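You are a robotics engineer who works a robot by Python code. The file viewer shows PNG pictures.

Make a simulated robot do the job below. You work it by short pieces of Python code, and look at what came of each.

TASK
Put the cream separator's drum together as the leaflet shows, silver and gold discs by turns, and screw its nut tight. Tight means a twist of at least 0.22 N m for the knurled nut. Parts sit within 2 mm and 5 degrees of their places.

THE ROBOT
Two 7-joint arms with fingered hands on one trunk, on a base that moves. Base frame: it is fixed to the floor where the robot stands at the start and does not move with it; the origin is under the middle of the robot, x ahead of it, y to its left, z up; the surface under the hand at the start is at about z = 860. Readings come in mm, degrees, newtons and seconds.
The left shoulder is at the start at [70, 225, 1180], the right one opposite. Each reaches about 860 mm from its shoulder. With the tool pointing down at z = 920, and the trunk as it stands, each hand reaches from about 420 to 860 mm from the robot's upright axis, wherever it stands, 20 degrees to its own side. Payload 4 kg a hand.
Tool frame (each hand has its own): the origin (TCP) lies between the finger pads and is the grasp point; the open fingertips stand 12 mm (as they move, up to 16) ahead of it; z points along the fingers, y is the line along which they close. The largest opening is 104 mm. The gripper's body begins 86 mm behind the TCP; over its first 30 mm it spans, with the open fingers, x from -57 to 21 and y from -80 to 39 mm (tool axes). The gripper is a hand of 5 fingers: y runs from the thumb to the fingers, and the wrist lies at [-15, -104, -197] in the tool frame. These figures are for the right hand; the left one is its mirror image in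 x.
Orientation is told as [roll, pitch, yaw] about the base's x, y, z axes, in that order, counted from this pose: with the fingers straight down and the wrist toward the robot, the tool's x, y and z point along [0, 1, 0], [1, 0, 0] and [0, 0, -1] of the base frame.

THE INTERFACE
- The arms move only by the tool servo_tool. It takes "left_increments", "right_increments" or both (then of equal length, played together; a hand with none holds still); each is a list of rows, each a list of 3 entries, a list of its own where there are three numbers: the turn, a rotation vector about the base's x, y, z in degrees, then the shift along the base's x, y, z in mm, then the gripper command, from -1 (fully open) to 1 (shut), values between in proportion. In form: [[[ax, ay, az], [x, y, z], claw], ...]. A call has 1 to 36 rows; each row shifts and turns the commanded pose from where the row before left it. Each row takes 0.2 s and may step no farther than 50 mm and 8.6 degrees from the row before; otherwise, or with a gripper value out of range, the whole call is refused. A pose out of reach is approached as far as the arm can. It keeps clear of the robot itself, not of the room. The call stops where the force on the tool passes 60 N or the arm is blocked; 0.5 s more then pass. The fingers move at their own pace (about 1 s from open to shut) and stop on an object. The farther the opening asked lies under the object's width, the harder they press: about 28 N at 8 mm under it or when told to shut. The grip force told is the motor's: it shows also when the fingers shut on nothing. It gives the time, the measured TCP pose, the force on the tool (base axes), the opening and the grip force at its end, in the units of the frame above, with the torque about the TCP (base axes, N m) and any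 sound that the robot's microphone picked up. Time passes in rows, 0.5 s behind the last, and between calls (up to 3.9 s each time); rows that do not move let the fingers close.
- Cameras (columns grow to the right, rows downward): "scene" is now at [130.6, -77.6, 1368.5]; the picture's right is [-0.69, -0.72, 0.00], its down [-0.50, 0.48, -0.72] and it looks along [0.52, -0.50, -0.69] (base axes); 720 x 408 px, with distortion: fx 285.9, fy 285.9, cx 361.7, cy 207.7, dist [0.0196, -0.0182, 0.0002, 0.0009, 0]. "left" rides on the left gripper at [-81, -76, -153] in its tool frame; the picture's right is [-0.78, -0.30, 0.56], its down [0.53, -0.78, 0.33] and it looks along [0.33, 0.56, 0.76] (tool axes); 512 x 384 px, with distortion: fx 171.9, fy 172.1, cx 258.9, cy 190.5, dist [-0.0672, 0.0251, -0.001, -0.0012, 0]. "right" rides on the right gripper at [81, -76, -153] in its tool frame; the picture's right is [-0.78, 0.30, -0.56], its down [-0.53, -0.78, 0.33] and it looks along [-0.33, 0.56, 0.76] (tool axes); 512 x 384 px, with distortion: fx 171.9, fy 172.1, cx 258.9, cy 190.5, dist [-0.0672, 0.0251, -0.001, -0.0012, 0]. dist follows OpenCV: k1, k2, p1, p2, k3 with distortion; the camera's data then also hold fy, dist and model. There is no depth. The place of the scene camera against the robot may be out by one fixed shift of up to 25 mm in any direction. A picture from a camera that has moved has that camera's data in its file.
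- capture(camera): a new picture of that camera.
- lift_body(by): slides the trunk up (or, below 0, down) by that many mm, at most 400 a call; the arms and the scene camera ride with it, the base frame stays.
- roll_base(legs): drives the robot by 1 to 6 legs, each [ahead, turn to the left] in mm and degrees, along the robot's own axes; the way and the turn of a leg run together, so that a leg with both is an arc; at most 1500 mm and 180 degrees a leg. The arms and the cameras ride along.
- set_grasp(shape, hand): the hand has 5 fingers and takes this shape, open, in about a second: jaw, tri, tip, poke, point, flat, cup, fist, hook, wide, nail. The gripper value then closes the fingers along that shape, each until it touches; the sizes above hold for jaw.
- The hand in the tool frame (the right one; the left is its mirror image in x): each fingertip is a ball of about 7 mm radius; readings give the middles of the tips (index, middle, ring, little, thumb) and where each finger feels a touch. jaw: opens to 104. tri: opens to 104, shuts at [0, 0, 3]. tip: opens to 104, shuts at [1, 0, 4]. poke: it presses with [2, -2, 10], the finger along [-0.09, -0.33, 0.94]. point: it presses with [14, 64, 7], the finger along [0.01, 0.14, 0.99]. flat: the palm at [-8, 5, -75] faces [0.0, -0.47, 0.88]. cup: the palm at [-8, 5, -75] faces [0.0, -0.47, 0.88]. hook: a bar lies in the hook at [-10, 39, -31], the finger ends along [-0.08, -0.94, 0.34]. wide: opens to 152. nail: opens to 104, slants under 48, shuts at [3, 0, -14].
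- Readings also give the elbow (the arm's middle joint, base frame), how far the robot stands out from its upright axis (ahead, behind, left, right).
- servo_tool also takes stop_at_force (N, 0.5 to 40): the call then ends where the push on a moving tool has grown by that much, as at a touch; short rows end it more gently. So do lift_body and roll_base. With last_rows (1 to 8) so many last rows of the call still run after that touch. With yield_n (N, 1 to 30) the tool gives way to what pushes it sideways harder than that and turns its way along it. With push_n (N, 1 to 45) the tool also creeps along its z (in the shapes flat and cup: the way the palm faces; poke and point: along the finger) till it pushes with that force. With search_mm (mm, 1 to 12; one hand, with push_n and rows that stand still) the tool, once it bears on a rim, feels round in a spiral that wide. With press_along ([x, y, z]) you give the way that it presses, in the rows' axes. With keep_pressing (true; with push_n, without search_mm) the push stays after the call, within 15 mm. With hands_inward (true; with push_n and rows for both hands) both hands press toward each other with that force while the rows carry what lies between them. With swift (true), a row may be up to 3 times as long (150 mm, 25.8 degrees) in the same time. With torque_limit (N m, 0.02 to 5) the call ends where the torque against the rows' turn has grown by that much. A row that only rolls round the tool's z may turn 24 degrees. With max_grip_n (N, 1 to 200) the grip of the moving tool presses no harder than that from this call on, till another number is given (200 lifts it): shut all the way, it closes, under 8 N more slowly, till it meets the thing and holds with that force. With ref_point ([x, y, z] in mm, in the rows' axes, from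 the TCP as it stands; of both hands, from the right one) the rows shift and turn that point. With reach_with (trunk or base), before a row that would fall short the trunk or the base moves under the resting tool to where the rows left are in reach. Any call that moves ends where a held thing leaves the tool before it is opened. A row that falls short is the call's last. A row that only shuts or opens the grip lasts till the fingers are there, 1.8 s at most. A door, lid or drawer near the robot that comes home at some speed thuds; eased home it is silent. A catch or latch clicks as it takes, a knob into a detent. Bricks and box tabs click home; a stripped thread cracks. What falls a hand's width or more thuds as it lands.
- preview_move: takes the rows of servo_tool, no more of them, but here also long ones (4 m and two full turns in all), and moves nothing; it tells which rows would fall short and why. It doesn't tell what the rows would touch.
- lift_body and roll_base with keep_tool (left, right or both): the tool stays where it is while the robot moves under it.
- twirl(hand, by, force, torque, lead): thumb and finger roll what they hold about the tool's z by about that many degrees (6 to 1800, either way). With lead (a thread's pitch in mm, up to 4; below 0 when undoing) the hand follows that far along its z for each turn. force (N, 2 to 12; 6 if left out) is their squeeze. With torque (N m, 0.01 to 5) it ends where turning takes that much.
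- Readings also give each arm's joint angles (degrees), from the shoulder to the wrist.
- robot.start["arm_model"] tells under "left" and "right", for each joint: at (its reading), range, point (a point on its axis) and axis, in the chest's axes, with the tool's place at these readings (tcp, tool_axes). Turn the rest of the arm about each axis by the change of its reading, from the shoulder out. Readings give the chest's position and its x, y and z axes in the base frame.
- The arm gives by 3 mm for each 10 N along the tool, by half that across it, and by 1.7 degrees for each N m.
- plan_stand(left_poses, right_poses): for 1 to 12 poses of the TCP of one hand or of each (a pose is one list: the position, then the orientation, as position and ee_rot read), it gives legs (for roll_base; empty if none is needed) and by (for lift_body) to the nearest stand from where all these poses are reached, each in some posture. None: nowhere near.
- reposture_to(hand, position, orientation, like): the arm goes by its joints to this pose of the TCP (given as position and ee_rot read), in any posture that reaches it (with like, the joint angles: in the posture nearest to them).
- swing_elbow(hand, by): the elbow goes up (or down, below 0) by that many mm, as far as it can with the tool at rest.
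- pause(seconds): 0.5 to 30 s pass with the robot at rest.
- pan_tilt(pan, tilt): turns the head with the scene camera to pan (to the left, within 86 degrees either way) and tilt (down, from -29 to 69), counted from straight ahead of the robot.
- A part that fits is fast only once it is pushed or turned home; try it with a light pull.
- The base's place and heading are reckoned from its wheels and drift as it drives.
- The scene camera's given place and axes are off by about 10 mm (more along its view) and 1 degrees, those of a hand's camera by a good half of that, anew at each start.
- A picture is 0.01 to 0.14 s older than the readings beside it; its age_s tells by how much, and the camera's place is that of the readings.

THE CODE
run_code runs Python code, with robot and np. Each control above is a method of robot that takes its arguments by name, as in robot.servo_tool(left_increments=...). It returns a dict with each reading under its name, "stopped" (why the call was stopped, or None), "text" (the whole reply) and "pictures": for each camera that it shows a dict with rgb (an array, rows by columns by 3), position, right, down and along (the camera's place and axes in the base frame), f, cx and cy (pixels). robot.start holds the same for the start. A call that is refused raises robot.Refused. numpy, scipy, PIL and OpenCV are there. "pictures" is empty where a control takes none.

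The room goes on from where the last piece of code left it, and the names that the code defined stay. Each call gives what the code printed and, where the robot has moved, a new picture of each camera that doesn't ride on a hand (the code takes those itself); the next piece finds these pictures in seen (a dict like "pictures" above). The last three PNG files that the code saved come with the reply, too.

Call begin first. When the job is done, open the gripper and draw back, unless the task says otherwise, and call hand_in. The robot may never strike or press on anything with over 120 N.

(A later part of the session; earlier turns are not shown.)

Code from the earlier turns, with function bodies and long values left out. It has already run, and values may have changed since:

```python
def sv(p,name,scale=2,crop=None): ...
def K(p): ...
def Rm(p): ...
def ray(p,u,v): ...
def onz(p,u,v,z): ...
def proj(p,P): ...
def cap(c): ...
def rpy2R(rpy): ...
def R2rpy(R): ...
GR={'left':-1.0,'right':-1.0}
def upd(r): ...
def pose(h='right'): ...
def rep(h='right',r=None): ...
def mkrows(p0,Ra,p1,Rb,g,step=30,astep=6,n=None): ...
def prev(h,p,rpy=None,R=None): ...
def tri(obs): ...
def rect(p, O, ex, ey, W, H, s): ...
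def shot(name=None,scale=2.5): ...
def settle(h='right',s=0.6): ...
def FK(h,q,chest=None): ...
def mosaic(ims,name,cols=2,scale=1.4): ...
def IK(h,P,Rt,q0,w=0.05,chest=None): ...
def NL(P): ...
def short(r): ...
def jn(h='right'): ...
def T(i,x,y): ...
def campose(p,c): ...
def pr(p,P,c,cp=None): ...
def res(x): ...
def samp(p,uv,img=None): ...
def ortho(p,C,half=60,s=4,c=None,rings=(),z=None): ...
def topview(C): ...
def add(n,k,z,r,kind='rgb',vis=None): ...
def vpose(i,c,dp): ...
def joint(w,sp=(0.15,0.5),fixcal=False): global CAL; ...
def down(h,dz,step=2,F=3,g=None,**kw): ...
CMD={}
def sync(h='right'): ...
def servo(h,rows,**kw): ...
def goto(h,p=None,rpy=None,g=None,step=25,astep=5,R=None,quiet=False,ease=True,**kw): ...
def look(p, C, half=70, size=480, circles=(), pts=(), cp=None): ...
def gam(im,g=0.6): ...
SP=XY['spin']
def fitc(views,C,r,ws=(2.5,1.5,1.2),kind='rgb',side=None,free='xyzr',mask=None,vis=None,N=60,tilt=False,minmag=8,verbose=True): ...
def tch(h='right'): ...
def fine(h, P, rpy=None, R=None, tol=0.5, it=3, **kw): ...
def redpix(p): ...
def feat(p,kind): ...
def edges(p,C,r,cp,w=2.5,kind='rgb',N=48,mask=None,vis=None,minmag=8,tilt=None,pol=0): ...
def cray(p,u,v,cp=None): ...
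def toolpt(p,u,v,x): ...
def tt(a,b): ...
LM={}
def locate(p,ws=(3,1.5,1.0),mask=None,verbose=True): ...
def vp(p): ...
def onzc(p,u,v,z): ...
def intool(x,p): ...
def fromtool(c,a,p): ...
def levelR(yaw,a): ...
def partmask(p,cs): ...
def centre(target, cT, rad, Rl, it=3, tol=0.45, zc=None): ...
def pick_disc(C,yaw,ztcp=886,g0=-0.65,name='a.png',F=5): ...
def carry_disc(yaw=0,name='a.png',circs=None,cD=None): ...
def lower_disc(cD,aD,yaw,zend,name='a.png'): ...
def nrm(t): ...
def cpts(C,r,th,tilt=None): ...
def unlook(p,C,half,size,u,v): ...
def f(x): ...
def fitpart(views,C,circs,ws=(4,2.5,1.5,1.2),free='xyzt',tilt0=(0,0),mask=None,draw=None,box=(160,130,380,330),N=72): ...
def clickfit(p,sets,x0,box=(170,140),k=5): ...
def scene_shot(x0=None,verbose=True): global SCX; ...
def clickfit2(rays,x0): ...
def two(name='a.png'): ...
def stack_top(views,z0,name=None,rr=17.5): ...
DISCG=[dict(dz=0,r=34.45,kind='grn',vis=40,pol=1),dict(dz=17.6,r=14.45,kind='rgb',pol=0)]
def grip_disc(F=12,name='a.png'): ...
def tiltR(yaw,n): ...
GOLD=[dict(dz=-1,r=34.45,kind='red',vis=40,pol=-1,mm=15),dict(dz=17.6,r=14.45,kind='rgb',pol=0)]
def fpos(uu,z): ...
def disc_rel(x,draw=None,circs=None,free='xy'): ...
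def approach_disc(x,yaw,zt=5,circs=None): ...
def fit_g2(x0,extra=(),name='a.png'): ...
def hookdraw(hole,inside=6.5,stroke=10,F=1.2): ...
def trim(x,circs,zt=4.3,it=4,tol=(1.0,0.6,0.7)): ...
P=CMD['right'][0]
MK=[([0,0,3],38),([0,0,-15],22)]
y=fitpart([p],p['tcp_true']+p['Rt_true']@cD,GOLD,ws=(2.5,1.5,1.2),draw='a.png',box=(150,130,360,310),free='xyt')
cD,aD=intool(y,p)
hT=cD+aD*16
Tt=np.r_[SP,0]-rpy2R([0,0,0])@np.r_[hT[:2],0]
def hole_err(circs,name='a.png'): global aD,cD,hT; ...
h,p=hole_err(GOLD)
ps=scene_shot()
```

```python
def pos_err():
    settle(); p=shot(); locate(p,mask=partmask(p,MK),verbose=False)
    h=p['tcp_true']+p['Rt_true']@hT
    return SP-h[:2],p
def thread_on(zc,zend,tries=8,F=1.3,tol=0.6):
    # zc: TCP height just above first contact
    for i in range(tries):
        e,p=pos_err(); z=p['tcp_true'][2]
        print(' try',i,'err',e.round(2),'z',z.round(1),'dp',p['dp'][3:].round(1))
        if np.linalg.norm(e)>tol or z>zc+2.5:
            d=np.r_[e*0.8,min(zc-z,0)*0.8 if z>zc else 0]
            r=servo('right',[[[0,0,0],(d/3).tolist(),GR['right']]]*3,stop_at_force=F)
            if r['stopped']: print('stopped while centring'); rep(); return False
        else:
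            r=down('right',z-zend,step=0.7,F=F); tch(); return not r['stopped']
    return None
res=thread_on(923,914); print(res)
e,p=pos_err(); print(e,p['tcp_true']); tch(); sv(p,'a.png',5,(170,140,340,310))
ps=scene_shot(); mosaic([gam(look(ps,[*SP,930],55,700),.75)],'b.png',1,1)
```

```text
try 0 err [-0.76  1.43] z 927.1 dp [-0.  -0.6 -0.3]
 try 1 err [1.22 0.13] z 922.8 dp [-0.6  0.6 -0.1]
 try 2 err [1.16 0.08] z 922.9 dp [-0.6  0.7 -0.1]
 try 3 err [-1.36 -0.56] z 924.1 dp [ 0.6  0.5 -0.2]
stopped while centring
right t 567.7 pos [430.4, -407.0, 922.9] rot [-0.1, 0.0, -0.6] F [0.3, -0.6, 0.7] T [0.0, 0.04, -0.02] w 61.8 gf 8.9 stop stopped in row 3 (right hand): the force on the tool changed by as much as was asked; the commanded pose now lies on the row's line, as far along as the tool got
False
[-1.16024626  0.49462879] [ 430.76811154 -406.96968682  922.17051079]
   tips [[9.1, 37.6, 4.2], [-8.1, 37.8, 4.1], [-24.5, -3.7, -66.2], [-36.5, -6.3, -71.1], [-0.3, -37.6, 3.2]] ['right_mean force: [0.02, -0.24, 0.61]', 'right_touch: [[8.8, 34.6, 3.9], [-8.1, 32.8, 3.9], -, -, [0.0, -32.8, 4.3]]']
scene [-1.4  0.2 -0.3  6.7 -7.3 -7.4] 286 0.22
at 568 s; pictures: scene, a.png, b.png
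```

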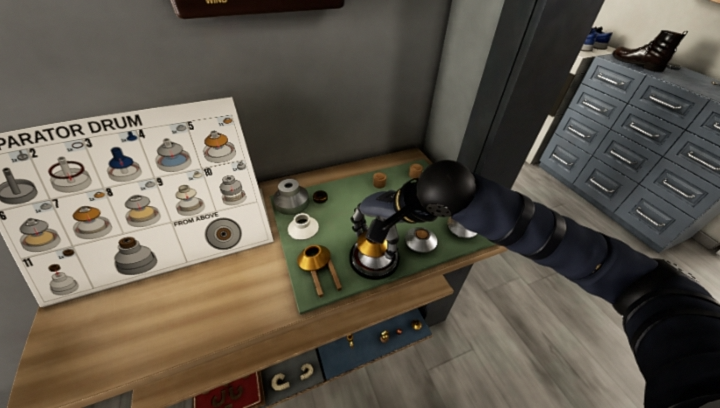

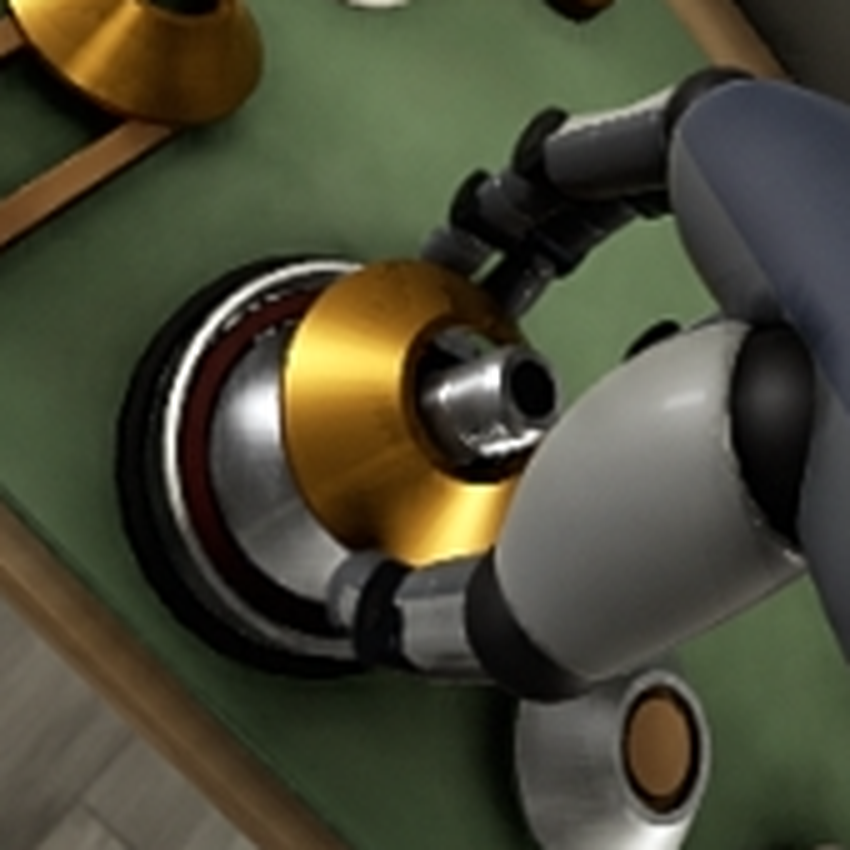

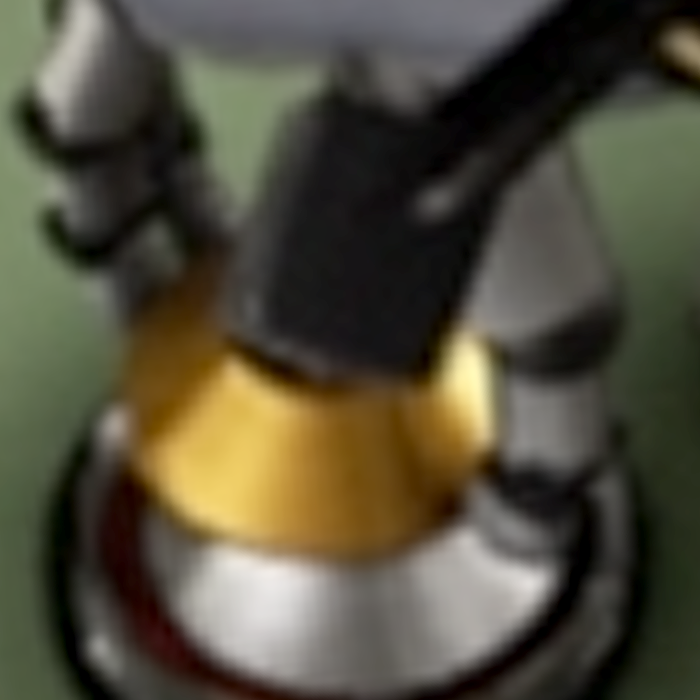

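```python
def slide_in(zin,n=5,F=1.5,gain=1.0):
    for i in range(n):
        e,p=pos_err(); z=p['tcp_true'][2]
        print(' slide',i,'err',e.round(2),'z',z.round(1)); tch()
        if z<zin: return True
        d=np.r_[e*gain,0]
        r=servo('right',[[[0,0,0],(d/3).tolist(),GR['right']]]*3,push_n=F); rep()
    return False
print(slide_in(918,n=2))
e,p=pos_err(); print(e,p['tcp_true']); tch(); sv(p,'a.png',5,(170,140,340,310))
ps=scene_shot(); mosaic([gam(look(ps,[*SP,930],55,700),.75)],'b.png',1,1)
```

```text
slide 0 err [-1.1   0.58] z 922.1
   tips [[9.1, 37.6, 4.2], [-8.1, 37.8, 4.1], [-24.5, -3.7, -66.2], [-36.5, -6.3, -71.1], [-0.3, -37.6, 3.2]] ['right_mean force: [-0.32, -0.5, 0.8]', 'right_touch: [[8.3, 34.0, 3.4], [-8.2, 32.7, 4.0], -, -, [0.3, -33.1, 3.9]]']
right t 569.7 pos [429.5, -407.1, 923.1] rot [-0.1, 0.0, -0.6] F [0.4, 0.0, 0.1] T [0.0, 0.04, 0.01] w 61.8 gf 8.7 stop None
 slide 1 err [0.12 0.9 ] z 922.5
   tips [[9.1, 37.6, 4.2], [-8.1, 37.8, 4.1], [-24.5, -3.7, -66.2], [-36.5, -6.3, -71.1], [-0.3, -37.6, 3.2]] ['right_mean force: [-0.02, -0.25, 0.1]', 'right_touch: [[7.1, 33.9, 4.4], [-7.7, 33.0, 4.2], -, -, [0.3, -33.2, 2.9]]']
right t 571.1 pos [429.8, -406.3, 921.7] rot [-0.1, 0.0, -0.6] F [-0.2, -0.9, 1.9] T [0.0, 0.0, 0.0] w 61.8 gf 9.9 stop None
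False
[-0.12898448 -0.81824461] [ 429.74904848 -405.63736266  921.30204532]
   tips [[9.1, 37.6, 4.2], [-8.1, 37.8, 4.1], [-24.5, -3.7, -66.2], [-36.5, -6.3, -71.1], [-0.3, -37.6, 3.2]] ['right_mean force: [-0.08, -0.4, 1.29]', 'right_touch: [[8.5, 33.6, 3.4], [-8.3, 32.9, 3.8], -, -, [-0.2, -32.4, 3.3]]']
scene [-1.4  0.2 -0.2  6.2 -8.  -7.7] 277 0.2
at 572 s; pictures: scene, a.png, b.png
```

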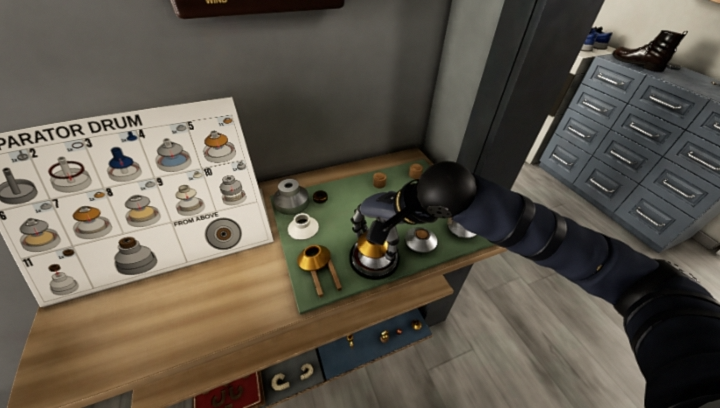

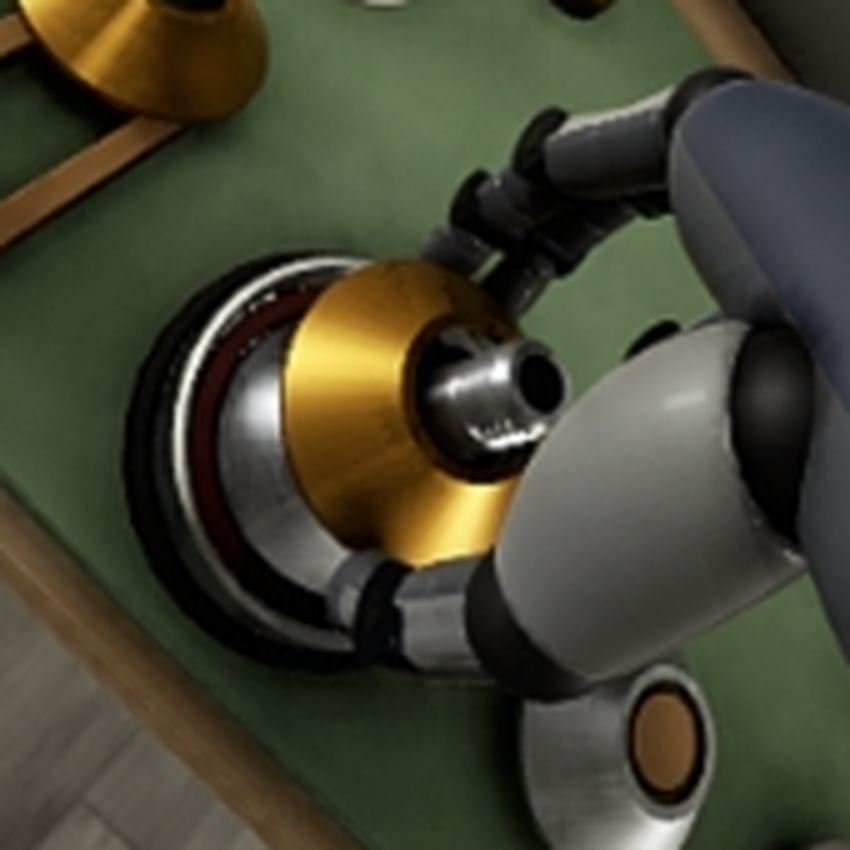

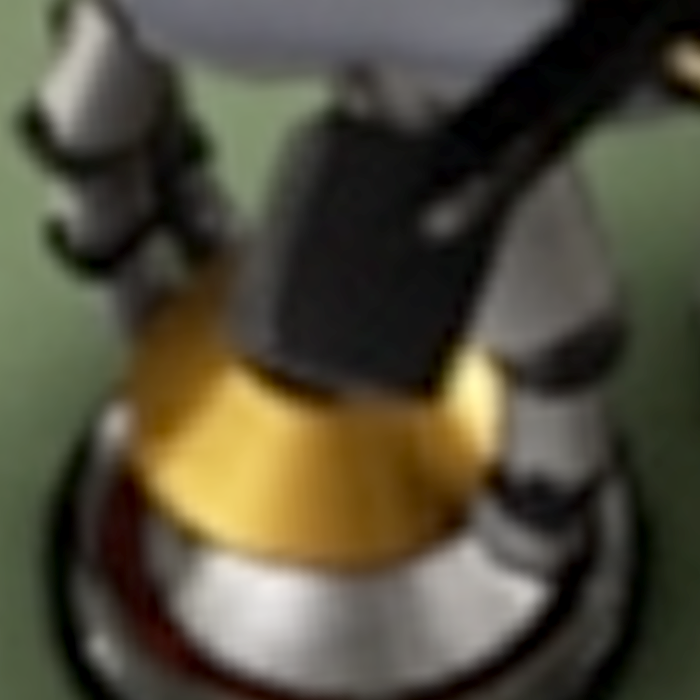

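```python
G=GR['right']
r=servo('right',[[[0,0,0],[0,-0.2,0],G]]*4+[[[0,0,0],[0,0,0],G]]*5,push_n=1.8); rep(); print(r['text'][-300:])
e,p=pos_err(); print(e,p['tcp_true']); tch(); sv(p,'a.png',5,(170,140,340,310))
```

```text
right t 573.9 pos [429.7, -407.4, 920.8] rot [0.0, 0.0, -0.6] F [0.0, 0.3, 1.5] T [0.01, 0.05, 0.03] w 61.8 gf 9.2 stop None
0.0, -210.0]
trunk travel left (down, up): [-674.0, 266.0]
robot x, y, heading: [54.2, -44.0, -21.2]
stands out: [552.0, 270.0, 608.0, 559.0]
chest position: [53.7, -47.8, 1178.8]
chest axes: [[0.9315, -0.3637, -0.0001], [0.3637, 0.9315, -0.0001], [0.0002, 0.0001, 1.0]]
head pan, tilt: [-19.9, 45.0]
[ 0.03611834 -0.43683648] [ 429.59235015 -406.02490388  920.32453707]
   tips [[9.1, 37.6, 4.2], [-8.1, 37.8, 4.1], [-24.5, -3.7, -66.2], [-36.5, -6.3, -71.1], [-1.1, -38.9, 2.7]] ['right_mean force: [-0.54, 0.37, 0.48]', 'right_touch: [[8.0, 33.4, 3.5], [-7.8, 33.7, 4.0], -, -, [0.5, -34.1, 4.0]]']
at 575 s; pictures: scene, a.png
```

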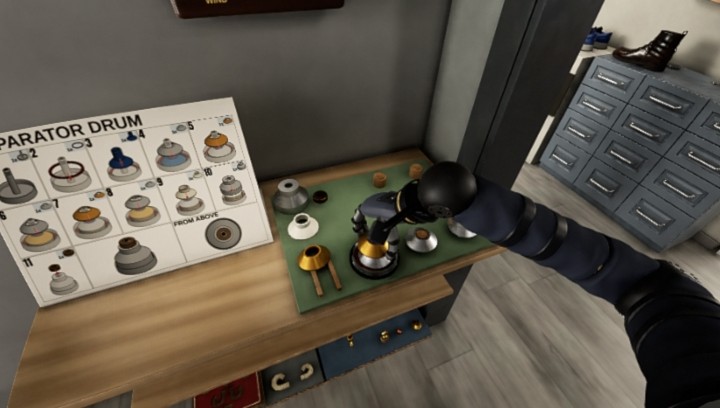

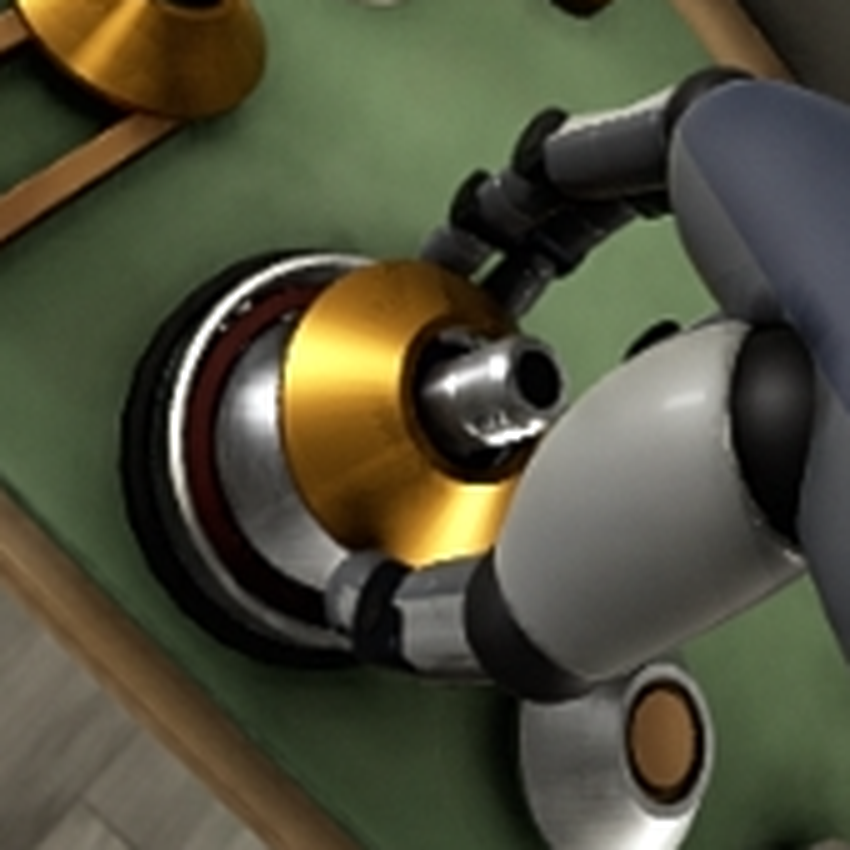

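```python
r=servo('right',[[[0,0,0],[-0.2,0.1,-0.1],G]]*3+[[[0,0,0],[0,0,-0.5],G]]*12,stop_at_force=2); rep()
e,p=pos_err(); print(e,p['tcp_true']); tch(); sv(p,'a.png',5,(170,140,340,310))
```

```text
right t 577.9 pos [428.6, -406.9, 915.8] rot [-0.1, -0.1, -0.6] F [-0.8, -0.4, -1.1] T [-0.02, -0.02, -0.02] w 61.2 gf 9.0 stop stopped in row 14 (right hand): the force on the tool changed by as much as was asked; the commanded pose now lies on the row's line, as far along as the tool got
[1.46343841 1.31372932] [ 428.14070929 -407.78675386  915.22482724]
   tips [[9.1, 37.6, 4.2], [-8.1, 37.8, 4.1], [-24.5, -3.7, -66.2], [-36.5, -6.3, -71.1], [-1.1, -38.9, 2.7]] ['right_mean force: [-0.88, -0.25, -0.36]', 'right_touch: [[8.5, 33.2, 3.6], [-8.8, 32.8, 3.7], -, -, [0.6, -32.9, 4.4]]']
at 578 s; pictures: scene, a.png
```

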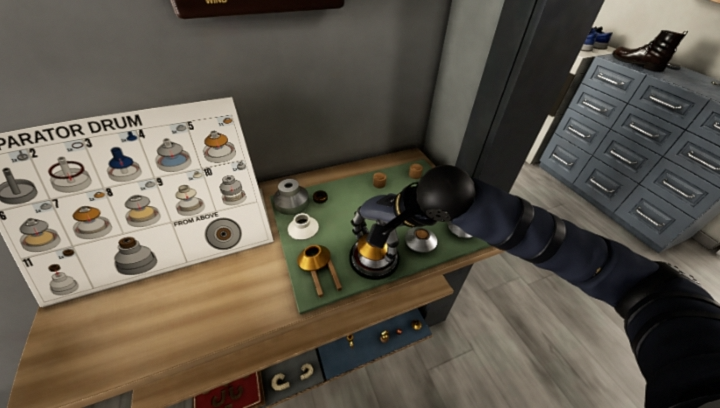

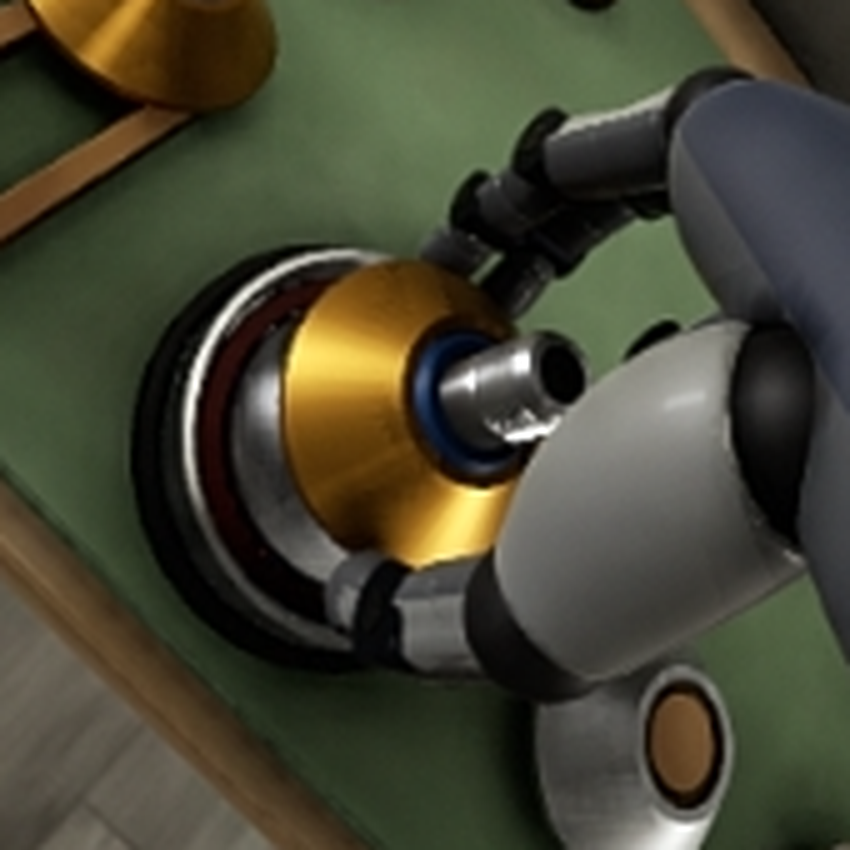

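```python
r=servo('right',[[[0,0,0],[0,0,-0.8],G]]*12,stop_at_force=2.5); rep()
e,p=pos_err(); print(e,p['tcp_true']); tch(); sv(p,'a.png',5,(170,140,340,310))
ps=scene_shot(); mosaic([gam(look(ps,[*SP,910],60,700),.75)],'b.png',1,1)
```

```text
right t 581.3 pos [428.6, -406.4, 906.6] rot [0.0, 0.0, -0.6] F [-0.7, 0.4, 0.8] T [0.02, -0.03, 0.01] w 61.2 gf 8.8 stop None
[1.46605096 0.0432565 ] [ 428.14874307 -406.50605157  906.01628888]
   tips [[9.1, 37.6, 4.2], [-8.1, 37.8, 4.1], [-24.5, -3.7, -66.2], [-36.5, -6.3, -71.1], [-0.1, -38.0, 3.8]] ['right_mean force: [-0.27, 0.16, -0.53]', 'right_touch: [[7.5, 32.8, 4.8], [-8.1, 32.9, 4.1], -, -, [-0.4, -32.8, 3.9]]']
scene [-1.4  0.1 -0.1  5.7 -8.5 -8.5] 273 0.2
at 582 s; pictures: scene, a.png, b.png
```

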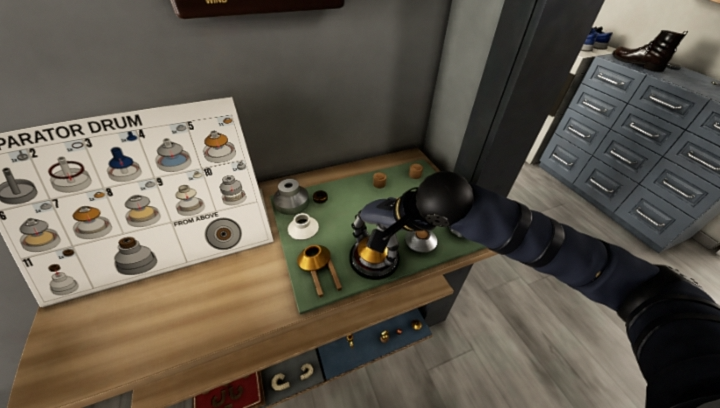

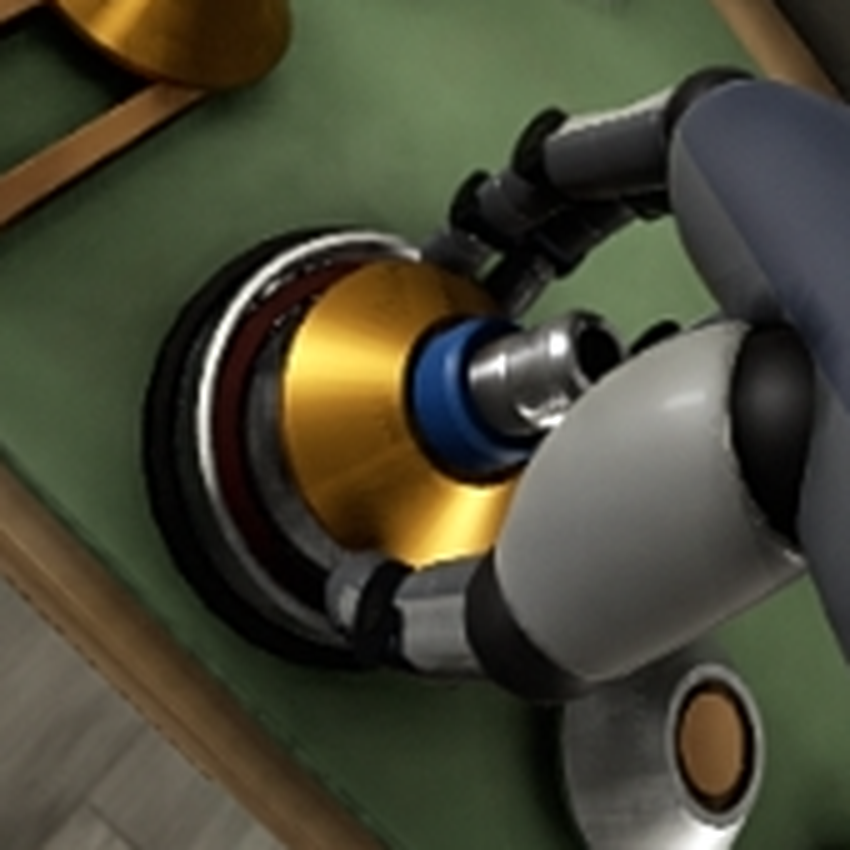

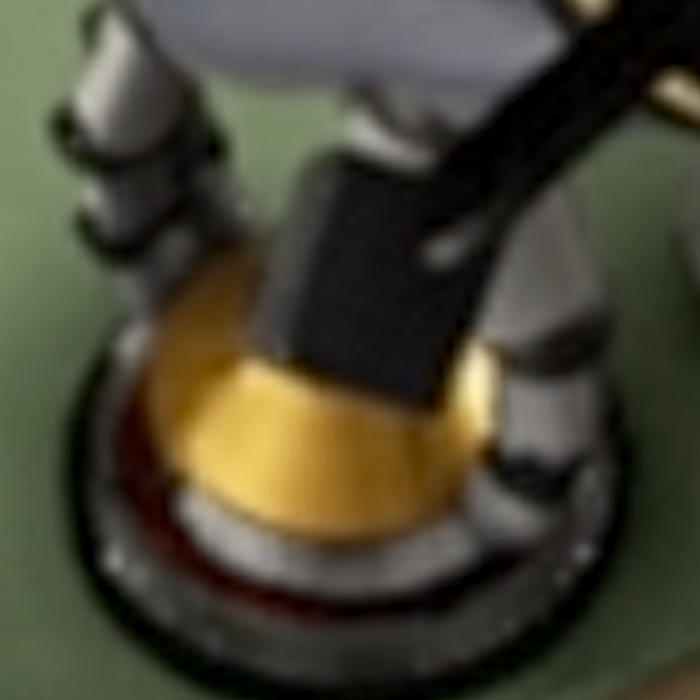

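```python
r=servo('right',[[[0,0,0],[0,0,0],-0.5]]*3); rep(); print([l for l in r['text'].split('\n') if 'sound' in l or 'hear' in l])
P=CMD['right'][0]
goto('right',[P[0],P[1],975],step=12,quiet=True)
def inspect_stack(circs,z0,name='a.png'):
    goto('right',[SP[0]+35,SP[1]-45,985],[0,0,0],step=15,quiet=True); settle(); p=shot(); locate(p); ps=scene_shot()
    y=fitpart([ps,p],[*SP,z0],circs,ws=(2.5,1.5,1.2))
    mosaic([gam(look(q,[*SP,905],60,700,circles=[(y[:3],34.45),(y[:3]+[0,0,17.6],14.45)]),.75) for q in (ps,p)],name,2,1)
    return y,p,ps
y,p,ps=inspect_stack(GOLD[:1],888)
```

```text
right t 583.5 pos [428.5, -406.7, 906.8] rot [-0.1, 0.0, -0.6] F [0.9, -0.1, -0.5] T [0.03, 0.03, 0.01] w 78.2 gf 0.1 stop None
[]
locate [ 0.09  0.08 -0.08 -0.34  0.95  0.12] n 304 med 0.15
scene [ -1.2   0.5  -0.1   7.8 -10.   -3.7] 325 0.22
part [ 429.8 -404.1  891.6] rel axis [0.6 1.4] tilt [-5.7 11.9] n 28 med 0.11
at 589 s; pictures: scene, a.png
```

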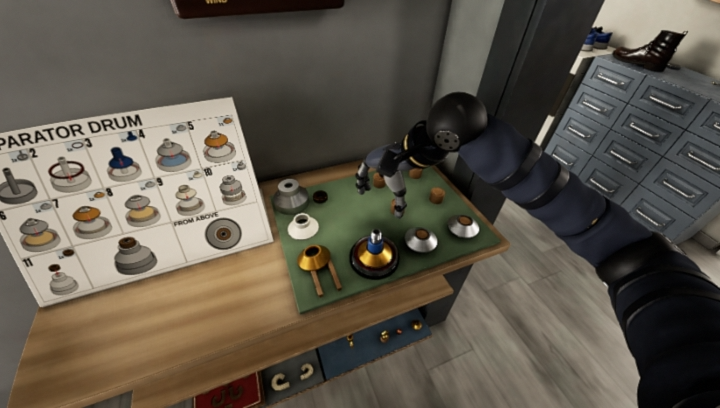

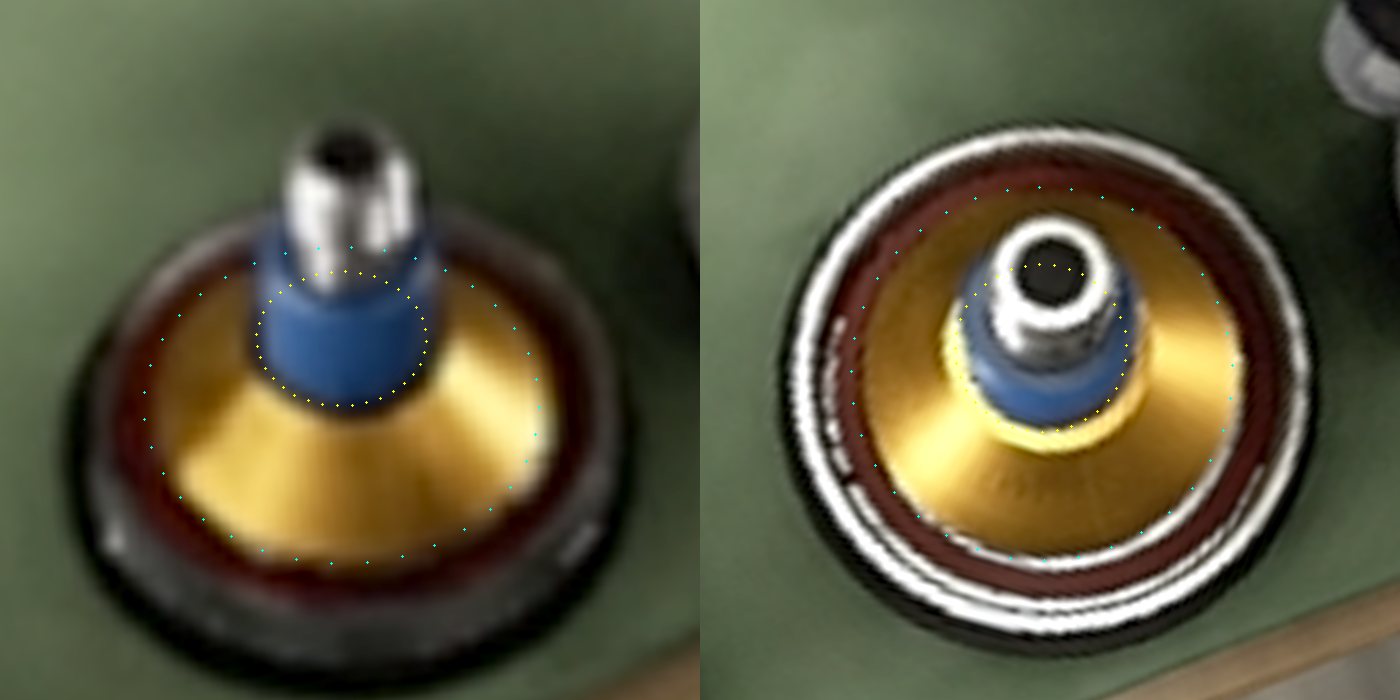

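```python
SPN=np.array([428.2,-406.0])
STK=[{'dz':0,'r':34.45,'kind':'grn2','vis':40,'pol':0}]
mosaic([gam(look(q,[*SP,905],55,700,circles=[([*SPN,888],34.45),([*SPN,905.6],14.45),([*SPN,905.6],17.5),([*SP,891.5],46.25)]),.75) for q in (ps,p)],'a.png',2,1)
```

```text
at 589 s; pictures: a.png
```

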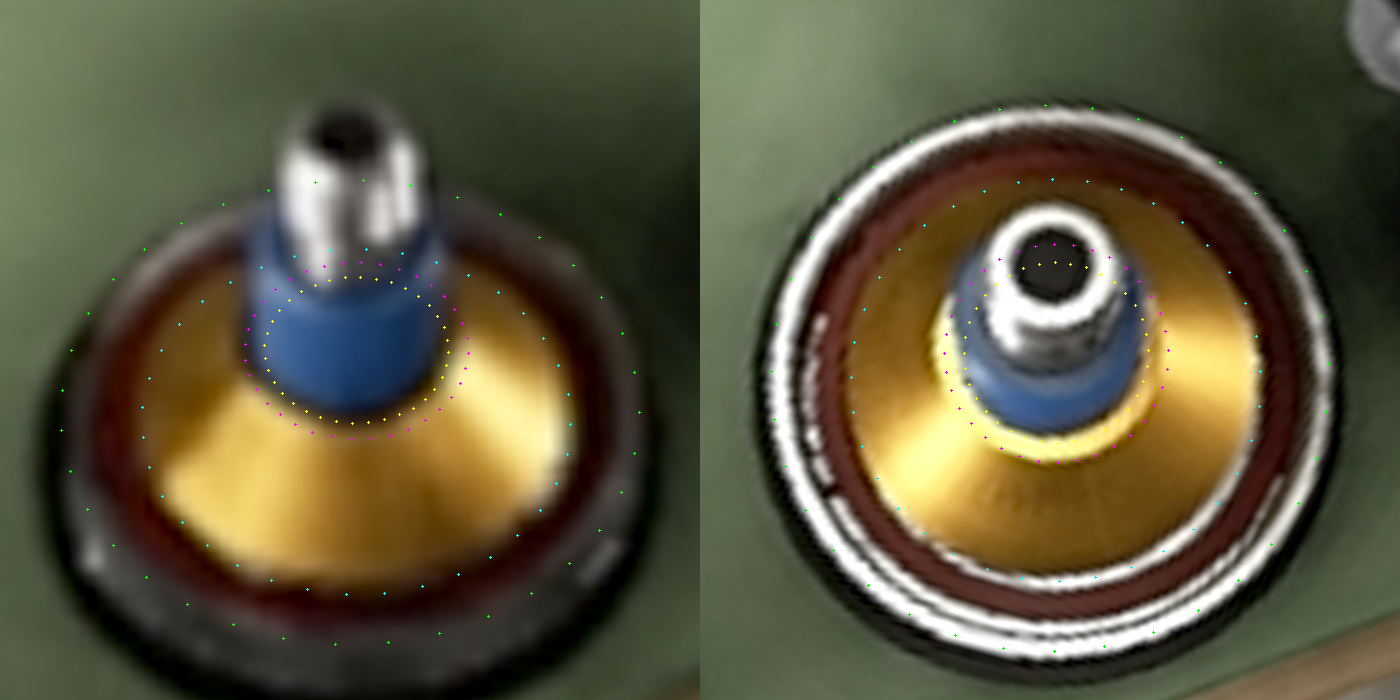

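```python
xs=fitpart([ps,p],[392.8,-507.8,884],DISCG,ws=(2,1.5,1.2))
def approach2(x,yaw,circs,zt=4.3):
    R=tiltR(yaw,nrm(x[3:])); Tt=x[:3]-R@np.array([0,0,zt])
    goto('right',np.r_[Tt[:2],CMD['right'][0][2]],R=R,g=-0.65,step=15,quiet=True)
    goto('right',Tt+[0,0,38],R=R,g=-0.65,step=15,quiet=True); settle(); p=shot(); locate(p)
    x=fitpart([ps,p],x[:3],circs,ws=(2,1.5,1.2),tilt0=x[3:]); R=tiltR(yaw,nrm(x[3:])); Tt=x[:3]-R@np.array([0,0,zt])
    goto('right',Tt+[0,0,7],R=R,step=6,stop_at_force=3,quiet=True)
    goto('right',Tt,step=1.5,stop_at_force=2.5)
    servo('right',[[[0,0,0],[0,0,0],g] for g in (-0.55,-0.47,-0.43,-0.43)])
    c,e=trim(x,circs,zt); print(e); disc_rel(x,circs=circs,draw='a.png'); tch(); return x
xs=approach2(xs,0,DISCG)
```

```text
part [ 392.6 -508.7  882.2] rel axis [ -36.6 -103.2] tilt [-1.8 -1. ] n 194 med 0.24
locate [ 0.05  0.08 -0.03 -0.45  0.44 -0.56] n 284 med 0.19
part [ 393.1 -508.1  883.6] rel axis [ -36.1 -102.6] tilt [ 0.5 -0.8] n 234 med 0.17
right t 597.7 pos [393.4, -509.0, 888.6] rot [-0.8, 0.0, 0.4] F [0.5, 0.7, 0.1] T [0.03, 0.0, 0.03] w 86.2 gf 0.1 stop None
part [ 394.4 -508.5  883.6] rel axis [ -34.7 -103. ] tilt [ 0.5 -0.8] n 81 med 0.1
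disc in tool [0.6 0.8 5.2] [ 0.    -0.007 -1.   ] gaps fingers 2.7 2.6 thumb 4.8 w 75.9
part [ 394.5 -508.4  883.6] rel axis [ -34.7 -102.9] tilt [ 0.5 -0.8] n 82 med 0.11
disc in tool [0.7 0.8 5.2] [ 0.    -0.007 -1.   ] gaps fingers 2.6 2.6 thumb 4.8 w 75.9
part [ 394.2 -507.9  883.6] rel axis [ -35.  -102.4] tilt [ 0.5 -0.8] n 83 med 0.1
disc in tool [ 0.4 -1.2  3.8] [ 0.    -0.007 -1.   ] gaps fingers 4.7 4.5 thumb 2.7 w 75.9
part [ 394.3 -507.7  883.6] rel axis [ -34.9 -102.2] tilt [ 0.5 -0.8] n 81 med 0.12
disc in tool [ 0.1 -0.1  4.9] [ 0.    -0.007 -1.   ] gaps fingers 3.7 3.4 thumb 3.8 w 75.9
[0.12810074 0.19767483 0.55730889]
part [ 394.3 -507.7  883.6] rel axis [ -34.8 -102.2] tilt [ 0.5 -0.8] n 80 med 0.14
disc in tool [ 0.1 -0.2  5. ] [ 0.    -0.007 -1.   ] gaps fingers 3.7 3.4 thumb 3.8 w 75.9
   tips [[8.6, 44.2, 4.5], [-9.4, 43.7, 4.2], [-24.7, -6.2, -55.0], [-35.4, -7.8, -60.7], [0.3, -45.4, 3.0]] ['right_mean force: [-0.26, -0.03, -0.09]']
at 604 s; pictures: scene, a.png
```

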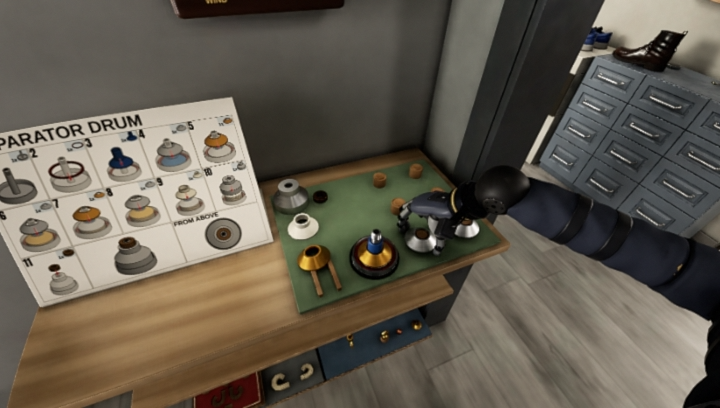

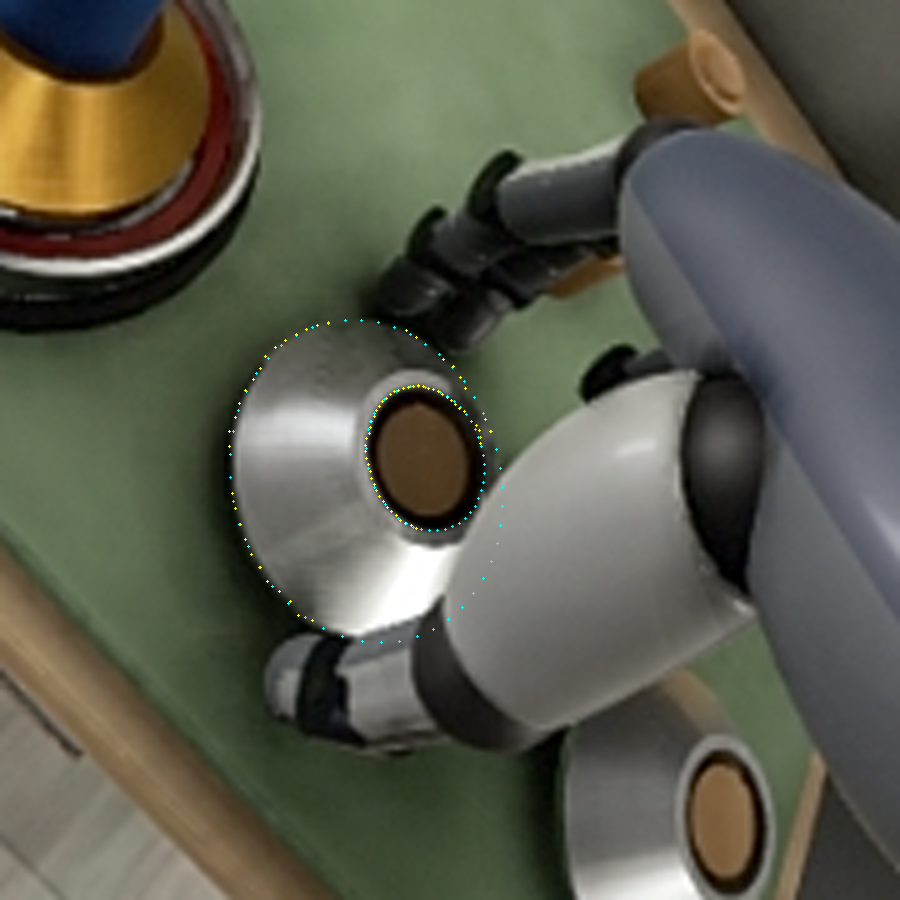

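```python
def close_disc():
    for g in (-0.33,-0.26,-0.19):
        r=servo('right',[[[0,0,0],[0,0,0],g]]*2,max_grip_n=6)
    rep(); tch()
    t=r['right_touch']; print(t)
    if r['right_gripper_force']<0.8: return False
    for g,F in ((-0.13,6),(-0.05,9)):
        r=servo('right',[[[0,0,0],[0,0,0],g]]*3,max_grip_n=F); rep(); tch()
        if r['right_gripper_width']<59.5: return False
    return True
LM.pop('s2_rim'); LM.pop('s2_peg')
ok=close_disc(); print(ok)
p=shot(); locate(p)
y=fitpart([p],xs[:3],DISCG,ws=(2,1.5,1.2),tilt0=xs[3:],free='xyt',draw='a.png',box=(180,130,360,310)); print(intool(y,p))
```

```text
right t 607.4 pos [394.6, -507.6, 888.5] rot [-0.8, -0.1, 0.4] F [-0.2, 0.6, 0.1] T [-0.01, 0.03, -0.02] w 62.3 gf 1.3 stop None
   tips [[9.3, 37.7, 4.0], [-8.4, 38.2, 4.6], [-24.8, -5.8, -61.0], [-36.6, -7.1, -66.5], [-0.6, -41.0, 2.7]] ['right_mean force: [0.31, -0.28, -0.16]', 'right_touch: [[7.9, 32.0, 5.6], [-7.3, 32.4, 3.6], -, -, [-0.8, -34.7, 0.8]]']
[[7.9, 32.0, 5.6], [-7.3, 32.4, 3.6], None, None, [-0.8, -34.7, 0.8]]
right t 608.6 pos [394.4, -507.8, 888.5] rot [-0.8, -0.1, 0.4] F [0.3, 0.9, 0.7] T [0.01, 0.01, 0.01] w 58.1 gf 0.1 stop stopped in row 3 (right hand): the held thing left the tool; the commanded pose is now the measured one
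   tips [[7.2, 36.5, 4.0], [-8.7, 36.0, 4.0], [-24.2, -8.2, -56.3], [-36.0, -8.1, -62.3], [1.0, -38.2, 2.8]] ['right_mean force: [0.1, -0.11, -0.06]']
False
locate [ 0.03 -0.01 -0.01 -0.36 -0.35 -0.21] n 212 med 0.18
part [ 392.6 -508.   883.6] rel axis [ -36.6 -102.5] tilt [-1.2  0.6] n 39 med 0.33
(array([ 0.17494219, -1.49560649,  4.64088966]), array([-0.02406164,  0.02303637, -0.99944503]))
at 609 s; pictures: scene, a.png
```

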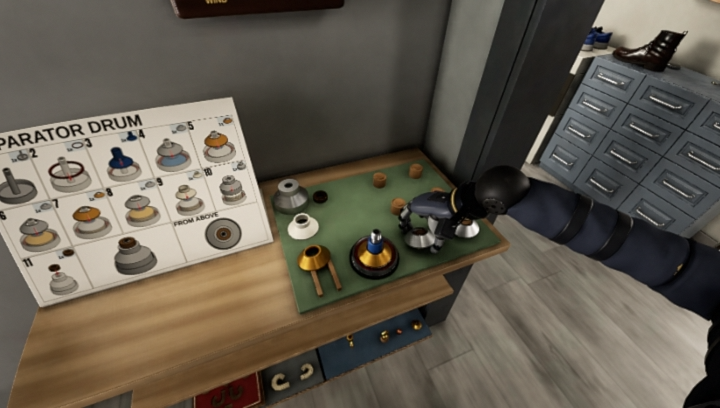

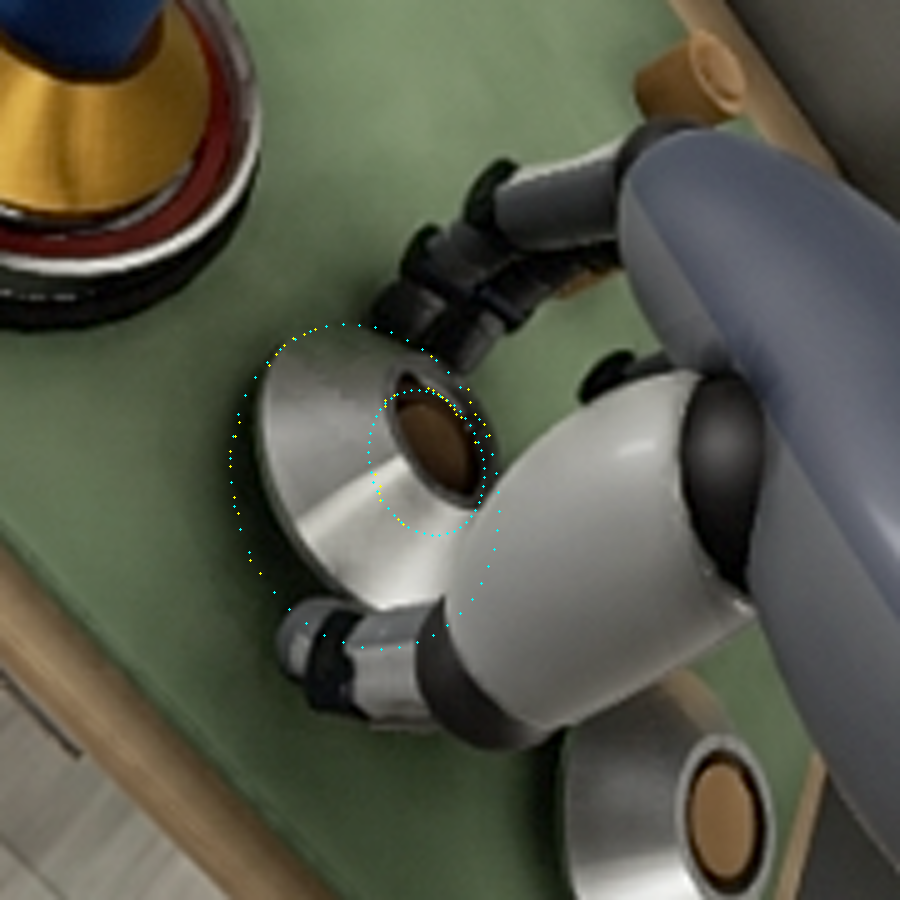

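```python
P2=np.array([392.93,-507.81,901.35])
p1=p
servo('right',[[[0,0,0],[0,0,0],g] for g in (-0.3,-0.45,-0.65,-0.65)]); rep(); tch()
settle(); p=shot(); locate(p); ps=scene_shot()
y=fitpart([ps,p],[392,-508,885],DISCG,ws=(5,3,2,1.5,1.2),tilt0=(-0.25,0.05),draw='a.png',box=(180,130,360,310))
n=nrm(y[3:]); print('hole',(y[:3]+17.6*n-P2).round(1),n)
mosaic([gam(look(q,[*P2[:2],890],55,700),.75) for q in (ps,p)],'b.png',2,1)
```

```text
right t 610.1 pos [394.5, -507.7, 888.6] rot [-0.8, -0.1, 0.4] F [0.2, -0.1, 0.2] T [0.01, -0.02, -0.01] w 86.0 gf 0.1 stop None
   tips [[7.9, 50.1, 4.0], [-9.5, 49.7, 3.5], [-24.7, -7.2, -54.8], [-36.1, -8.4, -62.6], [0.3, -51.2, 3.5]] ['right_mean force: [-0.08, 0.05, -0.27]']
locate [ 0.03 -0.02  0.   -0.45 -0.36 -0.28] n 210 med 0.18
scene [ -1.2   0.2  -0.    4.8 -10.6  -5.7] 241 0.2
part [ 395.3 -508.9  886.9] rel axis [ -33.9 -103.4] tilt [-14.3  -0.2] n 163 med 0.19
hole [ 6.7 -1.   2.6] [0.24658922 0.00307098 0.96911523]
at 611 s; pictures: scene, a.png, b.png
```

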